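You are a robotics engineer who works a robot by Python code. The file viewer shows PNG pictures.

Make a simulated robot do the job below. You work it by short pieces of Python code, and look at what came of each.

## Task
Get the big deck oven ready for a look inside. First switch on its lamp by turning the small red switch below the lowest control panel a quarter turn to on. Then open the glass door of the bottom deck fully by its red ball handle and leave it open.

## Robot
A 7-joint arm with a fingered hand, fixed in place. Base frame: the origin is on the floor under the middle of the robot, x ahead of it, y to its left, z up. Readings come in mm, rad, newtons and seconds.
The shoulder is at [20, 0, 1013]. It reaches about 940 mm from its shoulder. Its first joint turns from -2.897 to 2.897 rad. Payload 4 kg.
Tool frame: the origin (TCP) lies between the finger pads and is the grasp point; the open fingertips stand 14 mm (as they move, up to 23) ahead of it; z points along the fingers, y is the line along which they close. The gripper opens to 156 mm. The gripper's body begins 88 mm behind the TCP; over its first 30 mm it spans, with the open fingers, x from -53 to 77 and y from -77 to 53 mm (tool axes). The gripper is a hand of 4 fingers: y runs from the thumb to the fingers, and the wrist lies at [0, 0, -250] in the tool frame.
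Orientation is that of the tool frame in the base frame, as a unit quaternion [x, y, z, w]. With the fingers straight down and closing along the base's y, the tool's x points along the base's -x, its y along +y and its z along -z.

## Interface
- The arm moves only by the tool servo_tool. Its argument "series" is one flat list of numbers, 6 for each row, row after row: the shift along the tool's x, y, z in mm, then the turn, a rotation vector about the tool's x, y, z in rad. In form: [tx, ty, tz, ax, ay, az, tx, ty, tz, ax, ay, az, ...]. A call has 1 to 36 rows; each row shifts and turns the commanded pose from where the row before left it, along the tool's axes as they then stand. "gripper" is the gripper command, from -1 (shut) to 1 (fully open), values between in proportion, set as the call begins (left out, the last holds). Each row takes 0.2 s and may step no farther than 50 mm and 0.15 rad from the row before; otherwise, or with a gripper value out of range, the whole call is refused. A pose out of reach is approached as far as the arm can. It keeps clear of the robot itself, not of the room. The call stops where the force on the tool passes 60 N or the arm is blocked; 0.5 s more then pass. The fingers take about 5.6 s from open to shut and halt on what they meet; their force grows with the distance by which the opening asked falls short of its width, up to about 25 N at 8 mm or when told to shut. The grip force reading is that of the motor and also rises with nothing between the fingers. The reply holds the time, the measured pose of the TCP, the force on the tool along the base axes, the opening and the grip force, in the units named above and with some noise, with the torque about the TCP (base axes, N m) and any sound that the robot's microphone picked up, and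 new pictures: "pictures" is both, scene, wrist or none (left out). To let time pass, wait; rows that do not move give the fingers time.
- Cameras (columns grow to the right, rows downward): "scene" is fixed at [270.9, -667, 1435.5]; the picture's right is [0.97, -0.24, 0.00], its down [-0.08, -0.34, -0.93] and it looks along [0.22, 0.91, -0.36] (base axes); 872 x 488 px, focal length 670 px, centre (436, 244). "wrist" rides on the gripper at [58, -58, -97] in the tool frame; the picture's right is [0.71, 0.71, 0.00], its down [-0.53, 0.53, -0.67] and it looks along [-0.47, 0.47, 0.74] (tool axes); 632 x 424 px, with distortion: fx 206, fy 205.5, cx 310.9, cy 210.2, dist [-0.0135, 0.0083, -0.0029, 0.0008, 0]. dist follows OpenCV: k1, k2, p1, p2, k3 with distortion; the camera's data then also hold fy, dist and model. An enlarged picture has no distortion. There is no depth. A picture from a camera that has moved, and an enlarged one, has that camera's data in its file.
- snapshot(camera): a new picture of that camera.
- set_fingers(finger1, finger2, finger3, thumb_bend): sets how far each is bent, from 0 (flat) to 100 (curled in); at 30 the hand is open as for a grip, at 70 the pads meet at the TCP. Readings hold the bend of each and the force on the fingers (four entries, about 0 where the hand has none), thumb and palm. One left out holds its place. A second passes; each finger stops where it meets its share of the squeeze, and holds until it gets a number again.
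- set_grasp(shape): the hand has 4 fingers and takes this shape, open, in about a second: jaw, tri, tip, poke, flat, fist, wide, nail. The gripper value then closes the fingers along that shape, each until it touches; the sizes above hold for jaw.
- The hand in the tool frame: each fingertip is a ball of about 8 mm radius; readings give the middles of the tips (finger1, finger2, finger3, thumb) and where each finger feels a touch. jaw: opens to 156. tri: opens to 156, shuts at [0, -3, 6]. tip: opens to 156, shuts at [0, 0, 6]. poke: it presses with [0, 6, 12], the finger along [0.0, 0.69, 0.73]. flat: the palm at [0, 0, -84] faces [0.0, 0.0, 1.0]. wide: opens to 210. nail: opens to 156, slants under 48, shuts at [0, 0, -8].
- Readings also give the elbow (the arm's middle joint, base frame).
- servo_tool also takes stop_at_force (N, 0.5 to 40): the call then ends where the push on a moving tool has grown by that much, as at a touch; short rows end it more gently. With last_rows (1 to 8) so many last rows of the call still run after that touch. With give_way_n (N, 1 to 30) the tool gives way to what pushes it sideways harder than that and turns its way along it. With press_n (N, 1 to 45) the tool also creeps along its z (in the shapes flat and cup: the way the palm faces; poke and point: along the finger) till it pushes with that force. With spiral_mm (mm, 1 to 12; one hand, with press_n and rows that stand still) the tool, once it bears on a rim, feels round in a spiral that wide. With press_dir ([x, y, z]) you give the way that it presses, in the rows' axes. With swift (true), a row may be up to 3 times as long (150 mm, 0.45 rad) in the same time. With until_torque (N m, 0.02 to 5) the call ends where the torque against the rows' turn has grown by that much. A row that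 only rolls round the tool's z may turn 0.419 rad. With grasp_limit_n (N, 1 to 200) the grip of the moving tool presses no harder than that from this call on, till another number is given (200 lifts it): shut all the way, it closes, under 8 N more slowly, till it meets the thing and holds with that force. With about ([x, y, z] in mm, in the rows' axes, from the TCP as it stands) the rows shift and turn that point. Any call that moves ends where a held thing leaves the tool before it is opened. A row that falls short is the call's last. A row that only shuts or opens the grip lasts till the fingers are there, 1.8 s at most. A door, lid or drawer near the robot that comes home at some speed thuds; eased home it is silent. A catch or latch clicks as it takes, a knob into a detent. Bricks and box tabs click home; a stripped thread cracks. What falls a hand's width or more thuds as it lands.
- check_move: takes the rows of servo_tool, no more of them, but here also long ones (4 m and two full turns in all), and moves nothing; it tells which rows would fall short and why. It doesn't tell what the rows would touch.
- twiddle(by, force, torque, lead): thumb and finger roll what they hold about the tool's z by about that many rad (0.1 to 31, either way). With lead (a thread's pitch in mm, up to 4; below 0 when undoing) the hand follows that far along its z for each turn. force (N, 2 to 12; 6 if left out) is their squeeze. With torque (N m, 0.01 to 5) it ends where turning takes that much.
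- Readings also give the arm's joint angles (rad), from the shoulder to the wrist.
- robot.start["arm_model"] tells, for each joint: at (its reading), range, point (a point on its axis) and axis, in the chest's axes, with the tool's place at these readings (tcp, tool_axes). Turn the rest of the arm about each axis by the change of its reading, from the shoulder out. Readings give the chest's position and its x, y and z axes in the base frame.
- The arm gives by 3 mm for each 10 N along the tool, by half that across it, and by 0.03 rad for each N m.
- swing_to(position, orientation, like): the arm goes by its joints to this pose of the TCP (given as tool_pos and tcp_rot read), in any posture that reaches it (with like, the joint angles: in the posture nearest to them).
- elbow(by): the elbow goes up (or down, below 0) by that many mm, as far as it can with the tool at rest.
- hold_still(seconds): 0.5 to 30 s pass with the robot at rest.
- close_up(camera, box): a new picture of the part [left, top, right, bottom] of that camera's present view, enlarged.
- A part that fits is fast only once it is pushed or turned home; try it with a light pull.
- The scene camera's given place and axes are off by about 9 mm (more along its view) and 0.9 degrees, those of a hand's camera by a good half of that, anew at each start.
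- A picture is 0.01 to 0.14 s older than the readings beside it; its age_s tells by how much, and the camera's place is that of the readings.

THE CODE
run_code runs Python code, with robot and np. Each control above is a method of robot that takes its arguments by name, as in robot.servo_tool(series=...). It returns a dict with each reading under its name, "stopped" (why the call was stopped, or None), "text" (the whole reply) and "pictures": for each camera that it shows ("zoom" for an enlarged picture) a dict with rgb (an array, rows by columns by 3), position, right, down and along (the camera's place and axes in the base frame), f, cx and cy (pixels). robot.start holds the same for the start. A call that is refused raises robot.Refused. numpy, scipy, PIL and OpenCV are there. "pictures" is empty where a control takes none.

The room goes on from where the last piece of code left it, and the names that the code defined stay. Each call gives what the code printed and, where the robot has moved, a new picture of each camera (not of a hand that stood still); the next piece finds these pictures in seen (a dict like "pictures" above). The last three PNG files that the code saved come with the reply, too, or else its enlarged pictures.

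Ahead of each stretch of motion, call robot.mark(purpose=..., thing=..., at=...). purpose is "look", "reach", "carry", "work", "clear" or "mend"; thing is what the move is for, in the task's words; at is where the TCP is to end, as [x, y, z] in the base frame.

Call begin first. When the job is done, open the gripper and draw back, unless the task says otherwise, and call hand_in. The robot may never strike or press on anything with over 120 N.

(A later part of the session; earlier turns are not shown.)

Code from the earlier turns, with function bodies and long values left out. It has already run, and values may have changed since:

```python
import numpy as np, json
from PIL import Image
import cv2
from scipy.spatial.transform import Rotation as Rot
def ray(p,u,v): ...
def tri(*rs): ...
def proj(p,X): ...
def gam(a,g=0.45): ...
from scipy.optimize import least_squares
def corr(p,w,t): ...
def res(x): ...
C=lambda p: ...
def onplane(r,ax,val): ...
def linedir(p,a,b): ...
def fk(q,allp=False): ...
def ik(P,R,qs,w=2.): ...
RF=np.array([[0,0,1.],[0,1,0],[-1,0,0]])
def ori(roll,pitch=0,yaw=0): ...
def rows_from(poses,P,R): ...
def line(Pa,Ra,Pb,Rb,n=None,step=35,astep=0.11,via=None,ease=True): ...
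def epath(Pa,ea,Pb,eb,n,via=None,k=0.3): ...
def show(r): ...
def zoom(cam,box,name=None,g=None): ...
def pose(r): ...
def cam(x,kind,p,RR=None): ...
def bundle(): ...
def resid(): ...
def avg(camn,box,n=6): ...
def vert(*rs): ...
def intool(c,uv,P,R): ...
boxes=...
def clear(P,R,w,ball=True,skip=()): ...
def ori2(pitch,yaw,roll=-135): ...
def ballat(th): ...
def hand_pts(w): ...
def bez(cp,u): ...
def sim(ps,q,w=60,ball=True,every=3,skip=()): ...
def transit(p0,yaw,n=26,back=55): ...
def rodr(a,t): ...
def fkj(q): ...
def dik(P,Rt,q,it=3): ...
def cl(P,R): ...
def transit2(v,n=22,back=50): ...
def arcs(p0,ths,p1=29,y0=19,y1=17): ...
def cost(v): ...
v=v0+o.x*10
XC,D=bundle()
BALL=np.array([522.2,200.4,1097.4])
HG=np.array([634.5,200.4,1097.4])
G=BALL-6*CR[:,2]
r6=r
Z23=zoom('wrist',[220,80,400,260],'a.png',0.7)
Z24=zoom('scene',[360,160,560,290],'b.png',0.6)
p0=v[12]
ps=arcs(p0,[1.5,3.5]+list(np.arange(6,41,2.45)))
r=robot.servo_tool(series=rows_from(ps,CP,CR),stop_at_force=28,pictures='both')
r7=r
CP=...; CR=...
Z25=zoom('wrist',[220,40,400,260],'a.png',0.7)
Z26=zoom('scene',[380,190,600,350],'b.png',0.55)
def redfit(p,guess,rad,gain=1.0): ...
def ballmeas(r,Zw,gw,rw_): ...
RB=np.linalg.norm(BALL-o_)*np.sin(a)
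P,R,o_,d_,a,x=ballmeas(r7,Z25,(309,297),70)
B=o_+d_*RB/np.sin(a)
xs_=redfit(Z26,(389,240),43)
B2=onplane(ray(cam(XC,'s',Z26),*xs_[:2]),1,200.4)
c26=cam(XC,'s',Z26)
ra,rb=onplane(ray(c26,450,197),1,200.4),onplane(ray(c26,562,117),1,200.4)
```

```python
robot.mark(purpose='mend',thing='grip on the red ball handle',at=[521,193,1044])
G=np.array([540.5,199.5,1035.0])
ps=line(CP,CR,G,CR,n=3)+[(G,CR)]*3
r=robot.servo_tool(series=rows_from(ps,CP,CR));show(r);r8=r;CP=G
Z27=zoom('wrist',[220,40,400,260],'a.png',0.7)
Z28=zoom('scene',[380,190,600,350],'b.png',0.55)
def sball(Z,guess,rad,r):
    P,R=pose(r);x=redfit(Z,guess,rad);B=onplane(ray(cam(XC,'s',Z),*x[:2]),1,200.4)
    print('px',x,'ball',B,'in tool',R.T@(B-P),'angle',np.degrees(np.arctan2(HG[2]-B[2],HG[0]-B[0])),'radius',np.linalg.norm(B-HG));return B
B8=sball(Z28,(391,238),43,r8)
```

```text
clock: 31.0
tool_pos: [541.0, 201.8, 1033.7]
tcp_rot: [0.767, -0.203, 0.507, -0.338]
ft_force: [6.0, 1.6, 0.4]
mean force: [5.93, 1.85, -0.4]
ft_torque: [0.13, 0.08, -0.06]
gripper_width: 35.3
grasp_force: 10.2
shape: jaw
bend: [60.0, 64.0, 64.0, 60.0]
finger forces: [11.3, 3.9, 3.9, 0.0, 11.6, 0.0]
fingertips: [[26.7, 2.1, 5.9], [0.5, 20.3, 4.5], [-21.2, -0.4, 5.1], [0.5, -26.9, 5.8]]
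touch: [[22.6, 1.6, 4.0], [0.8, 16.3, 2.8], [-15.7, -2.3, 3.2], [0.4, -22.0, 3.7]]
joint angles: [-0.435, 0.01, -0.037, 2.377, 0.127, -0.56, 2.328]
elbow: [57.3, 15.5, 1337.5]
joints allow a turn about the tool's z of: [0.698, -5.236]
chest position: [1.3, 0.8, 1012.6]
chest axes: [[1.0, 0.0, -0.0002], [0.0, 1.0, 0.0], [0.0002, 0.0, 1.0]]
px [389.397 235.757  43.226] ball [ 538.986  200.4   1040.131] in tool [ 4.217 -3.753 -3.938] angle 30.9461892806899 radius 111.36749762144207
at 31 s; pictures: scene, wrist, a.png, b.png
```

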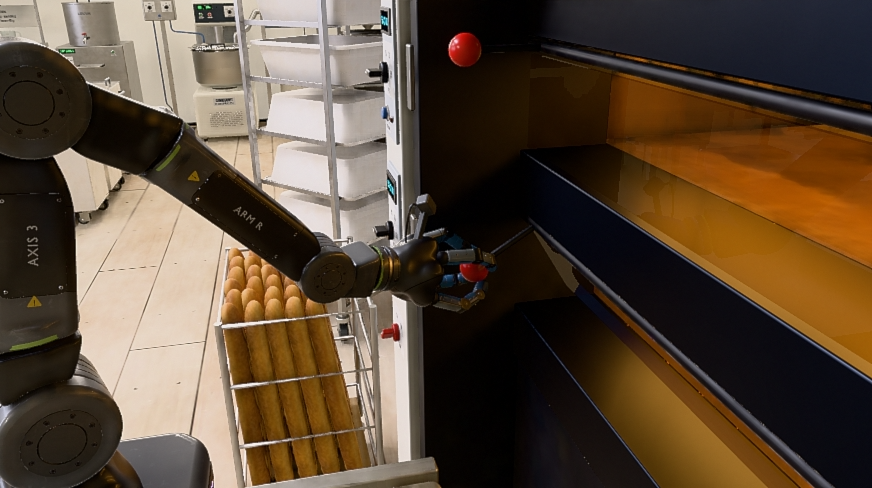

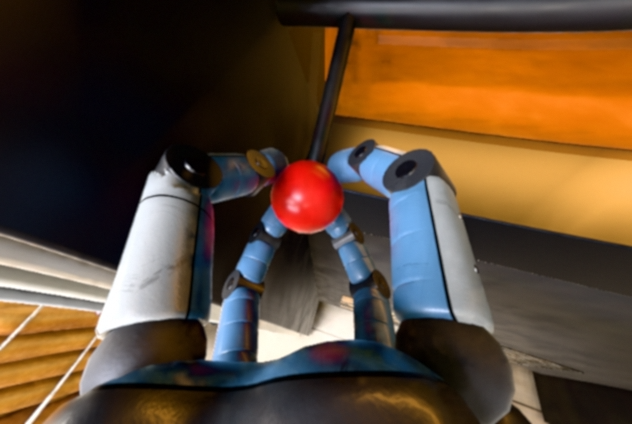

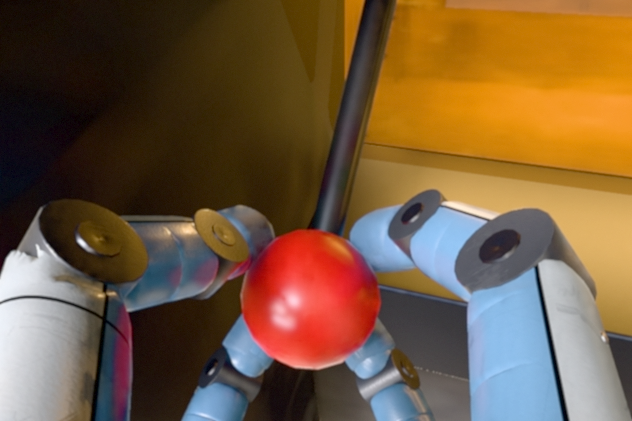

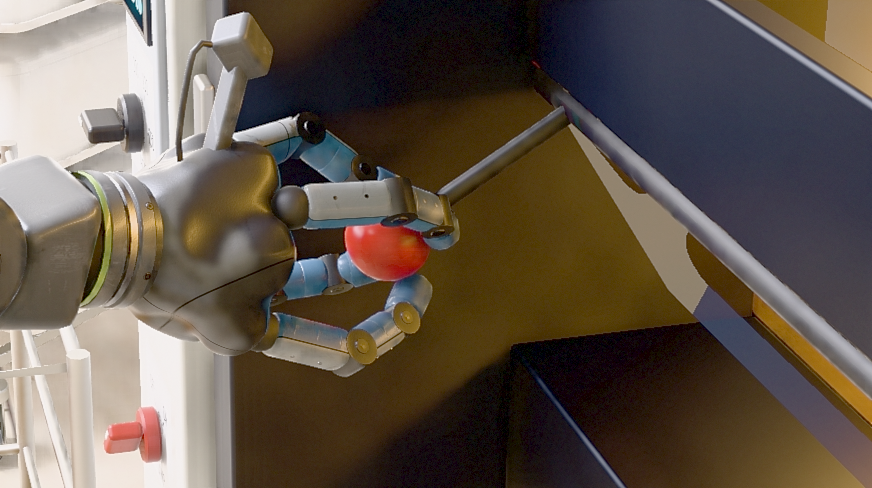

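```python
boxes['wall']=([468,249,0],[900,300,2000]);boxes['sill']=([621,-900,0],[900,260,947]);boxes['strip']=([620,-900,1088],[900,260,2000])
def arcs2(ths,off=18):
    out=[]
    for th in ths:
        u=np.clip((th-31)/59,0,1);Rr=ori2(15.6+(24-15.6)*u,18.08-2*u,-136.8-2*u);out.append((ballat(th)-off*Rr[:,2],Rr))
    return out
HG=np.array([634.,200.4,1097.4])
for th,(p,R) in zip((31,60,80,90,96),arcs2((31,60,80,90,96))):print(th,p.round(),clear(p,R,32,False))
G,RG_=arcs2([31])[0];print(G,B8-18*RG_[:,2])
mid=B8+2*CR[:,2]
ps=[(CP,CR),(CP,CR),((CP+mid)/2,CR),(mid,CR)]+line(mid,CR,G,RG_,n=4)
r=robot.servo_tool(series=rows_from(ps,CP,CR),gripper=2*52/156-1);CP,CR=ps[-1]
print(r['tool_pos'],r['ft_force'],r['gripper_width'],r['finger forces'],r['stopped'])
Z29=zoom('scene',[380,190,600,350],'b.png',0.55);B9=sball(Z29,(389,236),43,r)
assert np.linalg.norm(B9-B8)<4
r=robot.servo_tool(series=[0]*6,gripper=2*29/156-1,grasp_limit_n=25,pictures='both');show(r);r9=r
Z30=zoom('scene',[380,190,600,350],'b.png',0.55);B9=sball(Z30,(389,236),43,r)
```

```text
31 [ 522.  195. 1044.] {'wall': 16, 'latch': 52, 'column': 59}
60 [ 562.  195. 1006.] {'wall': 15, 'column': 58, 'sill': 59}
80 [599. 195. 994.] {'wall': 13, 'sill': 25, 'strip': 43}
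90 [618. 195. 993.] {'sill': 12, 'wall': 13, 'strip': 33}
96 [630. 195. 993.] {'sill': 9, 'wall': 13, 'strip': 22}
[ 521.688  194.814 1044.42 ] [ 522.505  194.814 1044.733]
[520.8, 195.4, 1044.0] [-0.4, 0.1, -0.1] 52.3 [0.0, 0.0, 0.1, 0.0, 0.0, 0.1] None
px [388.926 237.303  42.66 ] ball [ 538.759  200.4   1039.347] in tool [ 1.066  0.448 19.179] angle 31.363927219160036 radius 111.53932194157547
clock: 36.5
tool_pos: [520.0, 195.6, 1043.5]
tcp_rot: [0.769, -0.202, 0.506, -0.335]
ft_force: [-2.9, -2.3, 0.3]
mean force: [-0.53, -1.54, 0.05]
ft_torque: [0.0, -0.01, -0.02]
gripper_width: 35.0
grasp_force: 5.4
shape: jaw
bend: [62.0, 62.0, 64.0, 61.0]
finger forces: [3.9, 4.0, 2.7, 0.0, 2.5, 0.0]
fingertips: [[25.2, 0.3, 4.4], [0.6, 24.1, 5.9], [-21.2, 0.2, 5.3], [-0.1, -22.9, 4.6]]
touch: [[20.0, 0.6, 8.7], [0.2, 18.6, 8.5], [-16.5, -0.1, 7.6], [0.9, -17.4, 7.9]]
joint angles: [-0.438, -0.079, -0.028, 2.433, 0.164, -0.524, 2.288]
elbow: [29.4, 5.6, 1335.9]
joints allow a turn about the tool's z of: [0.698, -5.411]
chest position: [1.1, 0.7, 1012.6]
chest axes: [[1.0, 0.0, 0.0001], [0.0, 1.0, 0.0001], [-0.0001, -0.0001, 1.0]]
px [388.622 238.263  42.837] ball [ 538.612  200.4   1038.86 ] in tool [ 1.468  0.533 19.712] angle 31.53758482389657 radius 111.91831656014755
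at 37 s; pictures: scene, wrist, b.png
```

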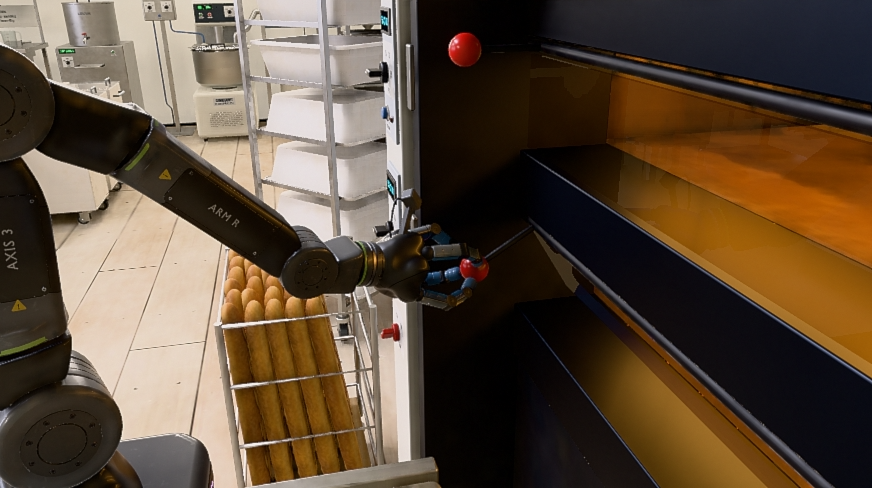

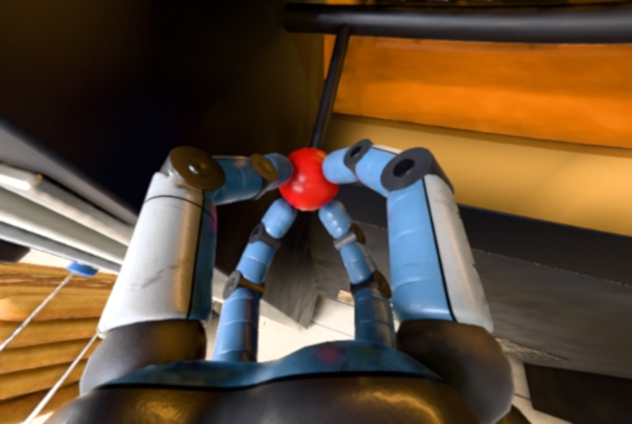

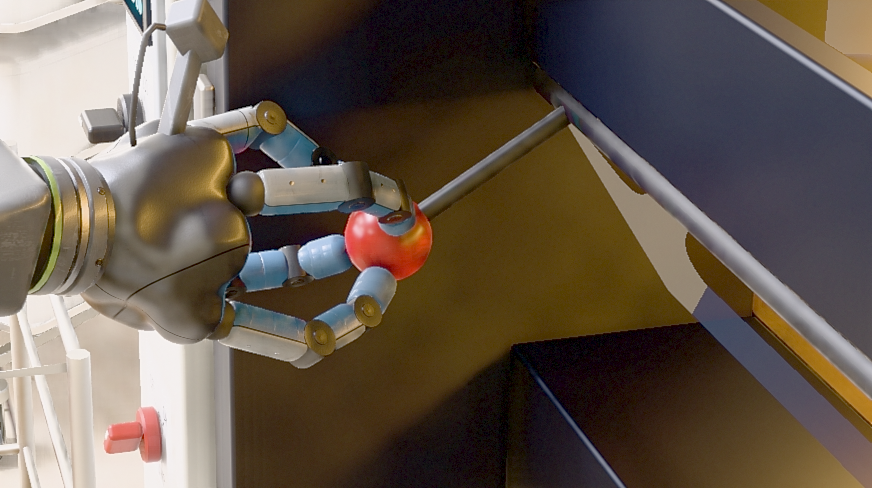

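```python
robot.mark(purpose='work',thing='glass door of the bottom deck, by its red ball handle',at=[612,195,993])
ths=[33]+list(np.arange(35.5,66,2.5))+list(np.arange(67.5,96,1.5));print(len(ths))
ps=arcs2(ths)
r=robot.servo_tool(series=rows_from(ps,CP,CR),stop_at_force=16,pictures='both');show(r);r10=r
if not r['stopped']:CP,CR=ps[-1]
Z31=zoom('wrist',[220,20,400,240],'a.png',0.7)
Z32=zoom('scene',[420,200,640,360],'b.png',0.55)
```

```text
33
clock: 42.3
tool_pos: [593.4, 195.2, 995.7]
tcp_rot: [0.798, -0.217, 0.472, -0.306]
ft_force: [-4.4, -2.8, 2.2]
ft_torque: [0.01, -0.04, -0.03]
gripper_width: 34.8
grasp_force: 5.2
shape: jaw
bend: [62.0, 64.0, 64.0, 61.0]
finger forces: [4.0, 2.3, 1.6, 0.0, 3.9, 0.0]
fingertips: [[23.9, 0.5, 5.9], [0.2, 20.5, 5.4], [-20.0, -0.1, 5.0], [0.2, -21.8, 4.5]]
touch: [[19.2, -0.3, 9.0], [0.2, 16.6, 9.3], [-14.6, -0.5, 8.7], [-0.3, -15.9, 7.8]]
joint angles: [-0.382, 0.182, -0.044, 2.203, 0.058, -0.436, 2.379]
elbow: [107.6, 33.0, 1327.2]
joints allow a turn about the tool's z of: [0.698, -6.283]
chest position: [1.0, 0.7, 1012.6]
chest axes: [[1.0, 0.0, 0.0002], [0.0, 1.0, 0.0001], [-0.0002, -0.0001, 1.0]]
stopped in row 27: the force on the tool changed by as much as was asked; the commanded pose now lies on the row's line, as far along as the tool got
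at 42 s; pictures: scene, wrist, a.png, b.png
```

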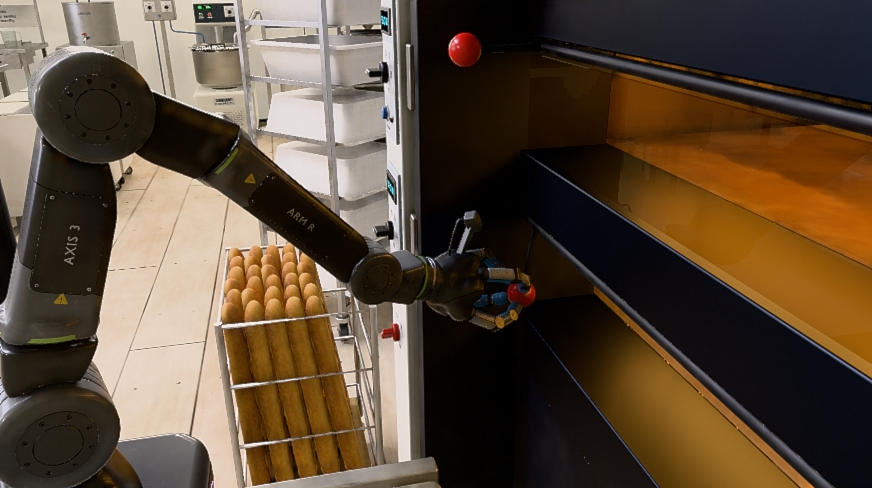

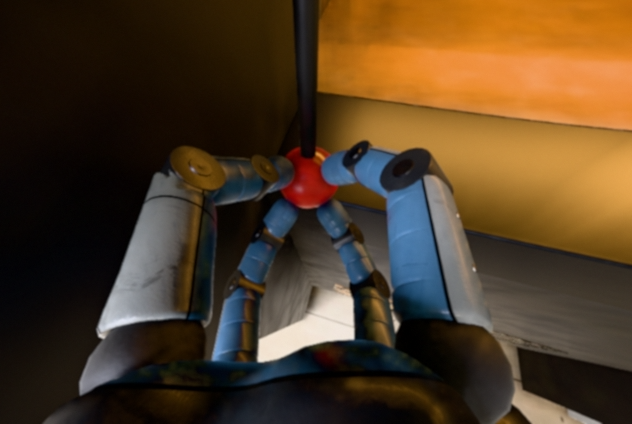

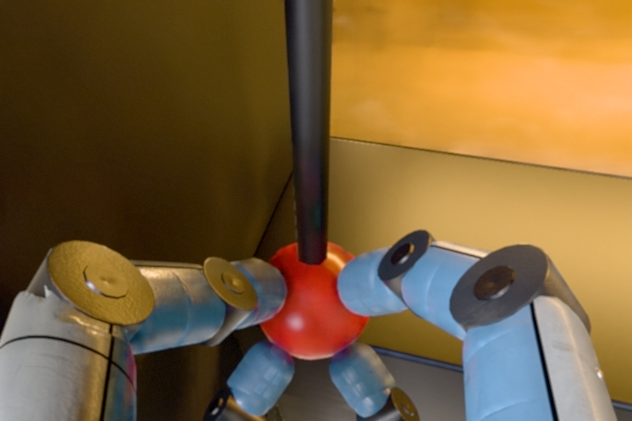

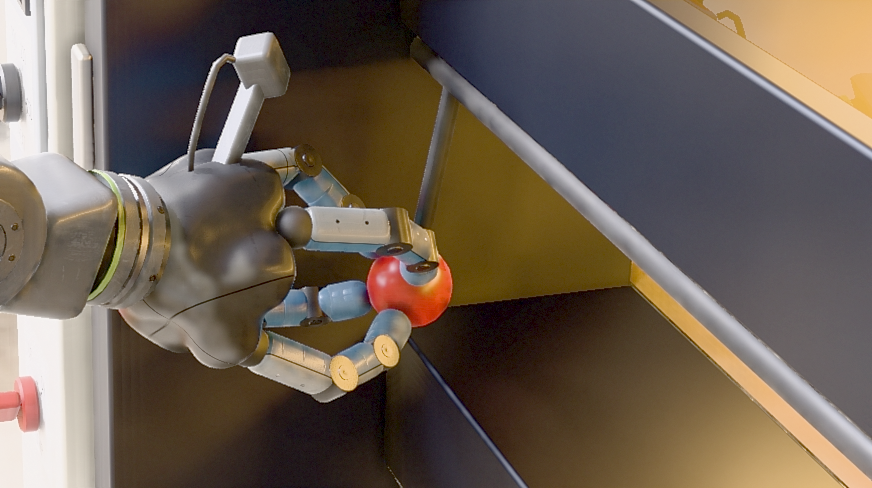

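```python
B10=sball(Z32,(410,285),42,r10)
P10,R10=pose(r10);print(clear(P10,R10,32,False))
c32=cam(XC,'s',Z32)
ra,rb=onplane(ray(c32,423,220),1,200.4),onplane(ray(c32,449,100),1,200.4);print(ra,rb,'rod angle',np.degrees(np.arctan2(rb[2]-ra[2],rb[0]-ra[0])))
Bs=np.array([BALL,B8,B9,B10])[:,[0,2]]
o=least_squares(lambda x:np.hypot(*(Bs-x[:2]).T)-x[2],[634,1097,112]);print(o.x,o.fun,np.degrees(np.arctan2(o.x[1]-Bs[:,1],o.x[0]-Bs[:,0])))
Z33=avg('scene',[480,200,872,488],3);Image.fromarray(gam(Z33['rgb'],0.55)).save('a.png')
```

```text
px [409.939 285.145  42.361] ball [613.437 200.4   988.463] in tool [ 1.434  0.127 21.882] angle 79.3103628787013 radius 110.86049816375373
{'wall': 13, 'sill': 29, 'strip': 45}
[ 618.878  200.4   1023.276] [ 629.579  200.4   1085.261] rod angle 80.20485106703282
[ 633.548 1097.975  111.345] [ 0.005 -0.494  0.491 -0.002] [ 0.296 31.454 31.91  79.594]
at 42 s; pictures: a.png
```

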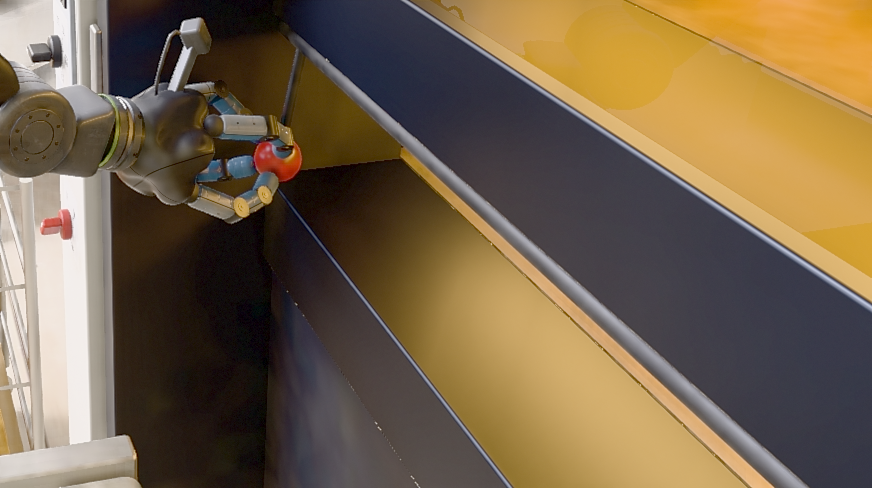

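```python
CP,CR=P10.copy(),R10.copy()
tg=np.array([np.sin(np.radians(81)),0,-np.cos(np.radians(81))])
ps=line(CP,CR,CP+7.5*tg,CR,n=4)
r=robot.servo_tool(series=rows_from(ps,CP,CR));show(r);r11=r
if not r['stopped']:CP,CR=ps[-1]
Z34=zoom('scene',[420,200,640,360],'b.png',0.55);B11=sball(Z34,(410,285),42,r11)
```

```text
clock: 43.3
tool_pos: [594.2, 194.7, 996.3]
tcp_rot: [0.801, -0.216, 0.469, -0.303]
ft_force: [-18.1, -4.3, 8.1]
ft_torque: [0.02, -0.12, 0.03]
gripper_width: 35.8
grasp_force: 5.1
shape: jaw
bend: [63.0, 64.0, 64.0, 61.0]
finger forces: [7.0, 5.0, 4.7, 0.0, 9.0, 0.0]
fingertips: [[23.9, 0.5, 5.9], [-1.1, 21.2, 5.0], [-20.0, -0.1, 5.0], [0.2, -21.8, 4.5]]
touch: [[19.7, 0.8, 8.5], [-0.4, 17.3, 9.5], [-15.1, 0.4, 9.3], [-0.2, -17.5, 7.4]]
joint angles: [-0.379, 0.185, -0.044, 2.194, 0.052, -0.422, 2.379]
elbow: [109.8, 33.4, 1327.3]
joints allow a turn about the tool's z of: [2.967, -6.283]
chest position: [-0.8, 0.6, 1012.8]
chest axes: [[1.0, 0.0, 0.0006], [0.0, 1.0, 0.0002], [-0.0006, -0.0002, 1.0]]
px [409.97  285.069  42.368] ball [613.451 200.4   988.503] in tool [ 0.557  0.052 21.531] angle 79.31398714411475 radius 110.81838888966045
at 43 s; pictures: scene, wrist, b.png
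```

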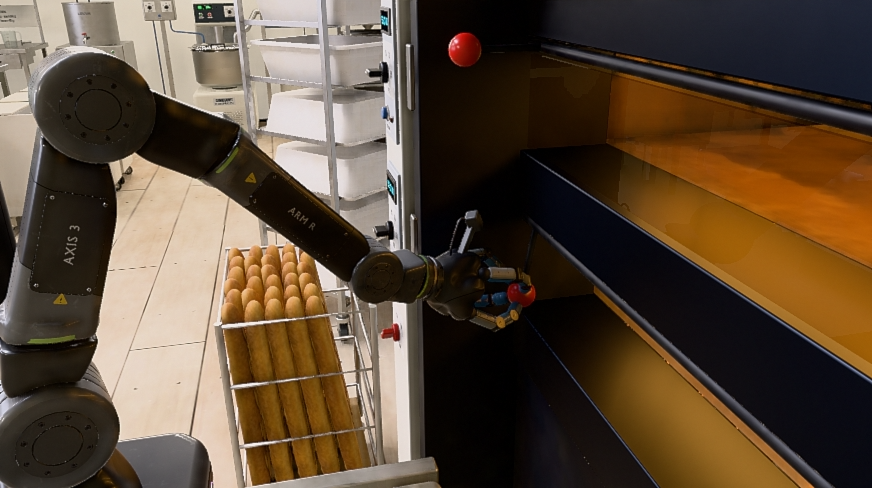

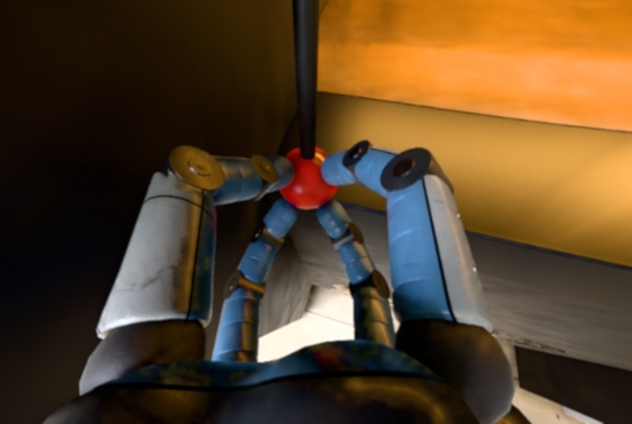

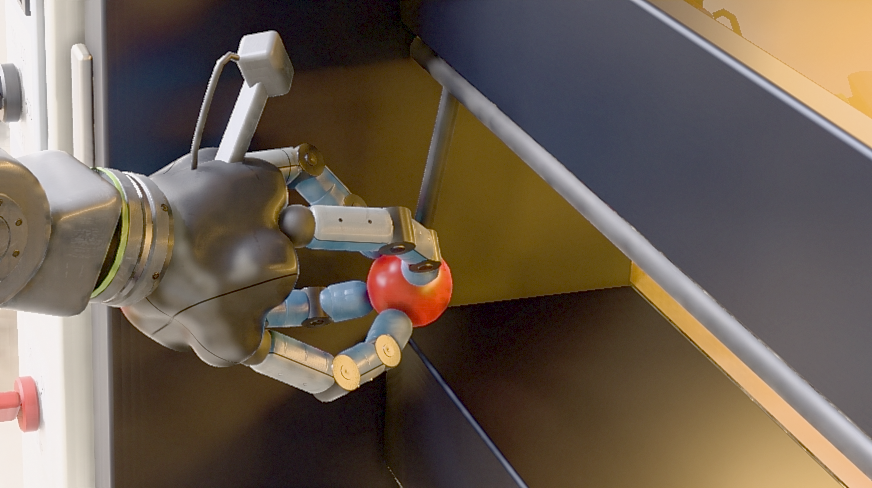

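```python
END=np.array([490,120,1055.])
n=20;ps=[]
for i in range(1,n+1):
    u=i/n;u=0.6*u+0.4*(3*u*u-2*u**3)
    ps.append((bez([CP,CP-55*CR[:,2],END],u),CR))
q=np.array(r11['joint angles']);worst=99
for i,(p,R) in enumerate(ps):
    q,e=ik(p,R,q);w=min(156,32+28*(0.2*(i+1)+0.35));c=clear(p,R,w,False);worst=min(worst,min(c.values()))
    if i%4==0 or i==n-1:print(p.round(),q.round(2),round(w),c)
chk=robot.check_move(series=rows_from(ps,CP,CR))['text'];print(chk.split('\n')[0],worst)
assert worst>6 and chk.startswith('every row')
robot.mark(purpose='clear',thing='red ball handle of the bottom deck',at=END.tolist())
r=robot.servo_tool(series=rows_from(ps,CP,CR),gripper=1,pictures='both');show(r);r12=r;CP,CR=ps[-1]
Z35=zoom('scene',[420,200,640,360],'b.png',0.55);B12=sball(Z35,(410,285),42,r12)
Z36=zoom('scene',[340,150,540,370],'a.png')
Z37=zoom('scene',[360,305,420,360],'c.png')
```

```text
[598. 194. 996.] [-0.37  0.19 -0.04  2.19  0.04 -0.43  2.39] 47 {'wall': 11, 'sill': 23, 'strip': 40}
[ 579.  187. 1004.] [-0.37  0.12 -0.04  2.25  0.04 -0.42  2.39] 70 {'wall': 12, 'sill': 37, 'strip': 38}
[ 555.  173. 1016.] [-0.36  0.02 -0.05  2.33  0.01 -0.4   2.41] 92 {'wall': 19, 'strip': 40, 'sill': 61}
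[ 529.  154. 1031.] [-0.35 -0.1  -0.07  2.41 -0.06 -0.36  2.45] 115 {'wall': 32, 'strip': 50, 'latch': 74}
[ 504.  133. 1046.] [-0.37 -0.23 -0.13  2.48 -0.16 -0.31  2.52] 137 {'wall': 46, 'strip': 66, 'latch': 84}
[ 490.  120. 1055.] [-0.4  -0.31 -0.18  2.51 -0.23 -0.27  2.55] 154 {'wall': 54, 'strip': 77, 'latch': 92}
every row is in reach 11
clock: 47.8
tool_pos: [491.4, 121.8, 1055.6]
tcp_rot: [0.801, -0.217, 0.468, -0.303]
ft_force: [0.1, -0.2, -0.3]
ft_torque: [-0.01, 0.03, 0.0]
gripper_width: 154.7
grasp_force: 0.0
shape: jaw
bend: [30.0, 30.0, 30.0, 31.0]
finger forces: [0.0, 0.0, 0.0, 0.1, 0.1, 0.0]
fingertips: [[85.9, -0.1, 7.5], [0.0, 86.3, 5.3], [-85.5, -0.4, 5.9], [0.1, -86.3, 6.6]]
joint angles: [-0.391, -0.3, -0.171, 2.501, -0.222, -0.248, 2.55]
elbow: [-31.6, -31.0, 1334.0]
joints allow a turn about the tool's z of: [2.443, -3.491]
chest position: [0.1, -0.8, 1013.5]
chest axes: [[1.0, 0.0, 0.0], [0.0, 1.0, 0.0], [0.0, 0.0, 1.0]]
px [408.834 284.392  43.157] ball [612.836 200.4   988.952] in tool [-34.089 -18.623 154.459] angle 78.95725283921068 radius 110.49378048542987
at 48 s; pictures: scene, wrist, b.png, a.png, c.png
```

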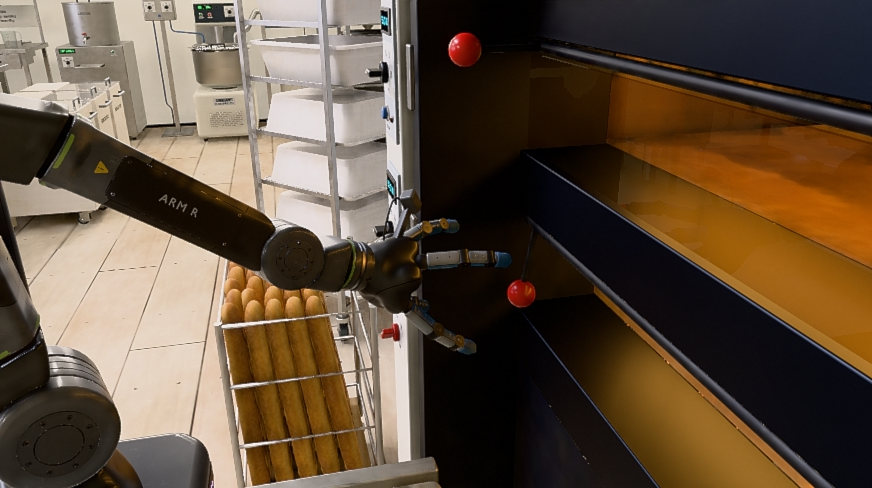

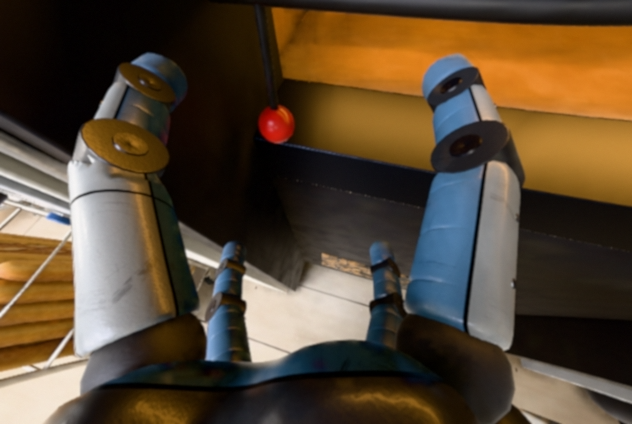

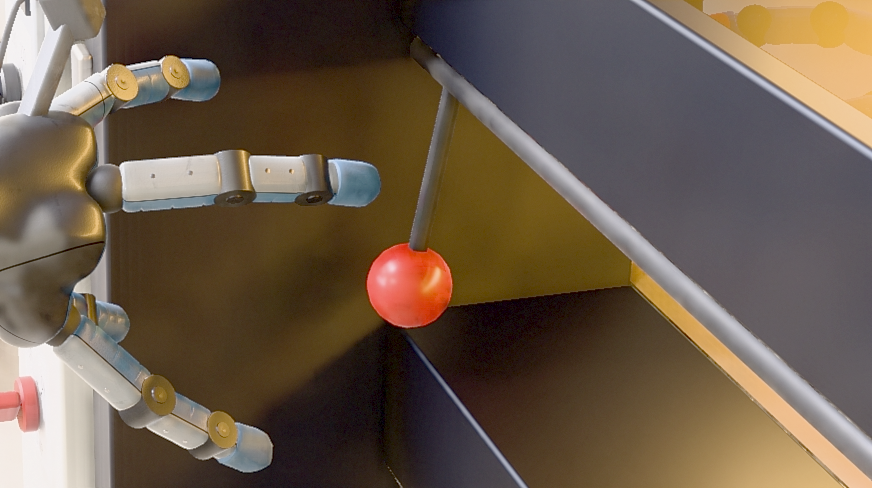

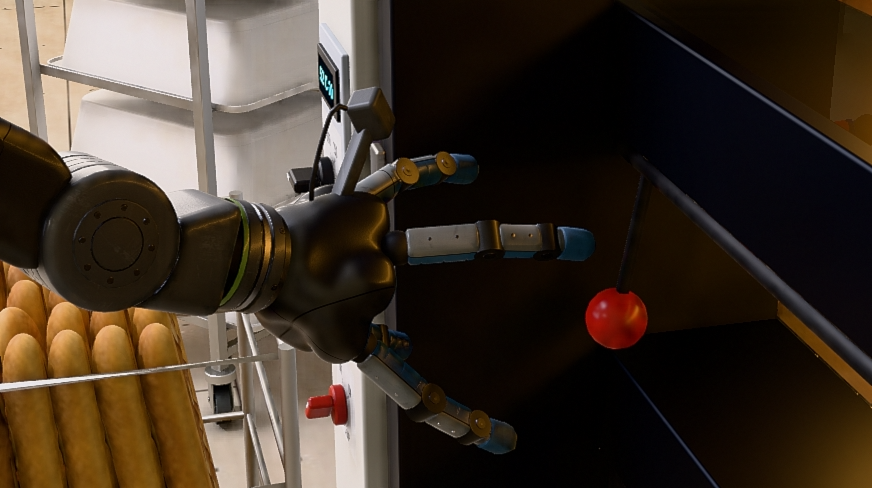

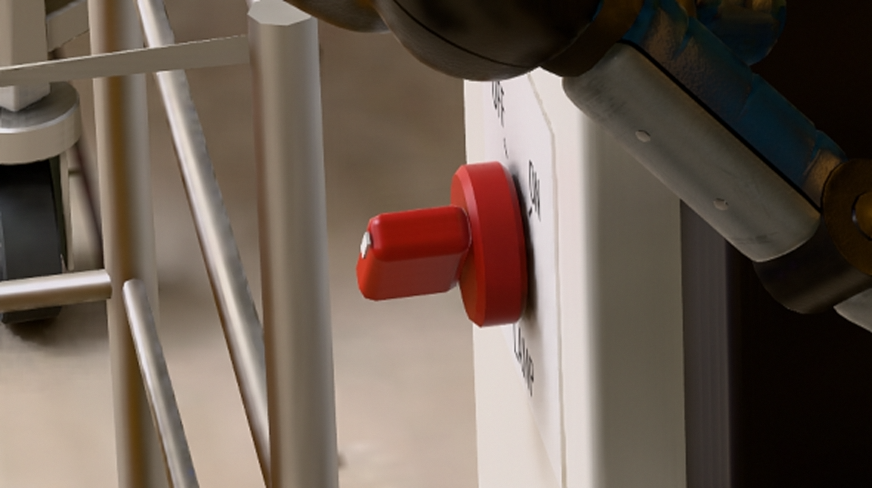

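```python
r=robot.hold_still(seconds=2);print(r['mean force'],r.get('heard'))
Z38=zoom('scene',[420,200,640,360],'b.png',0.55);B13=sball(Z38,(410,285),42,r)
```

```text
[0.1, -0.1, 0.07] None
px [408.876 284.415  43.191] ball [612.859 200.4   988.937] in tool [-34.432 -19.066 154.275] angle 78.97031714175087 radius 110.50470483867352
at 50 s; pictures: scene, wrist, b.png
```

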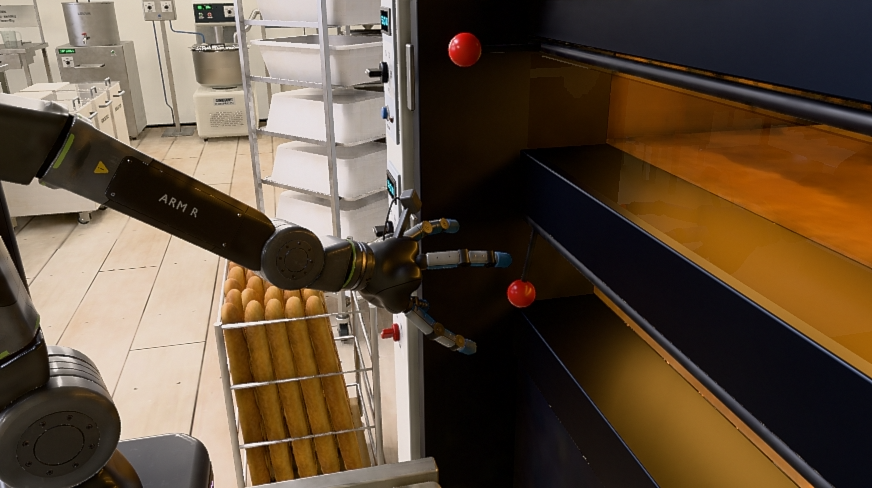

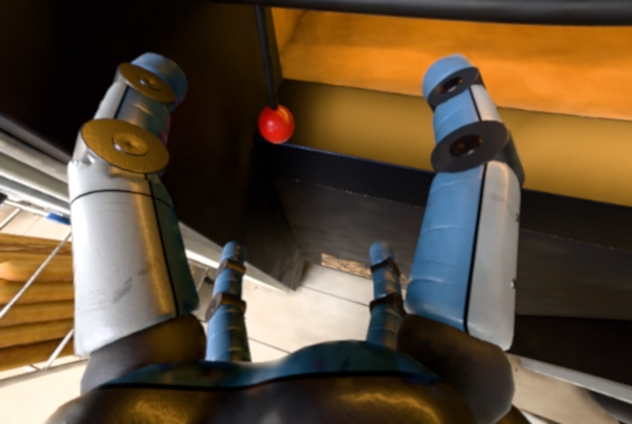

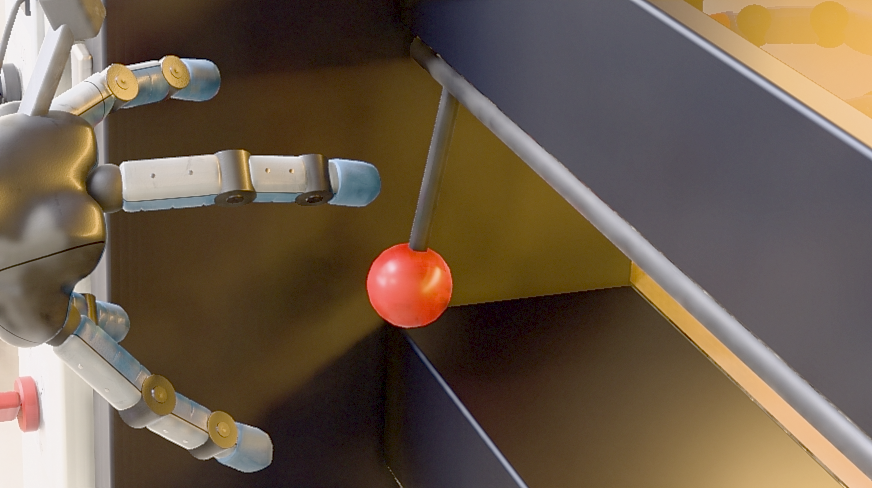

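Request:
hand_in()

```text
Handed in.
```

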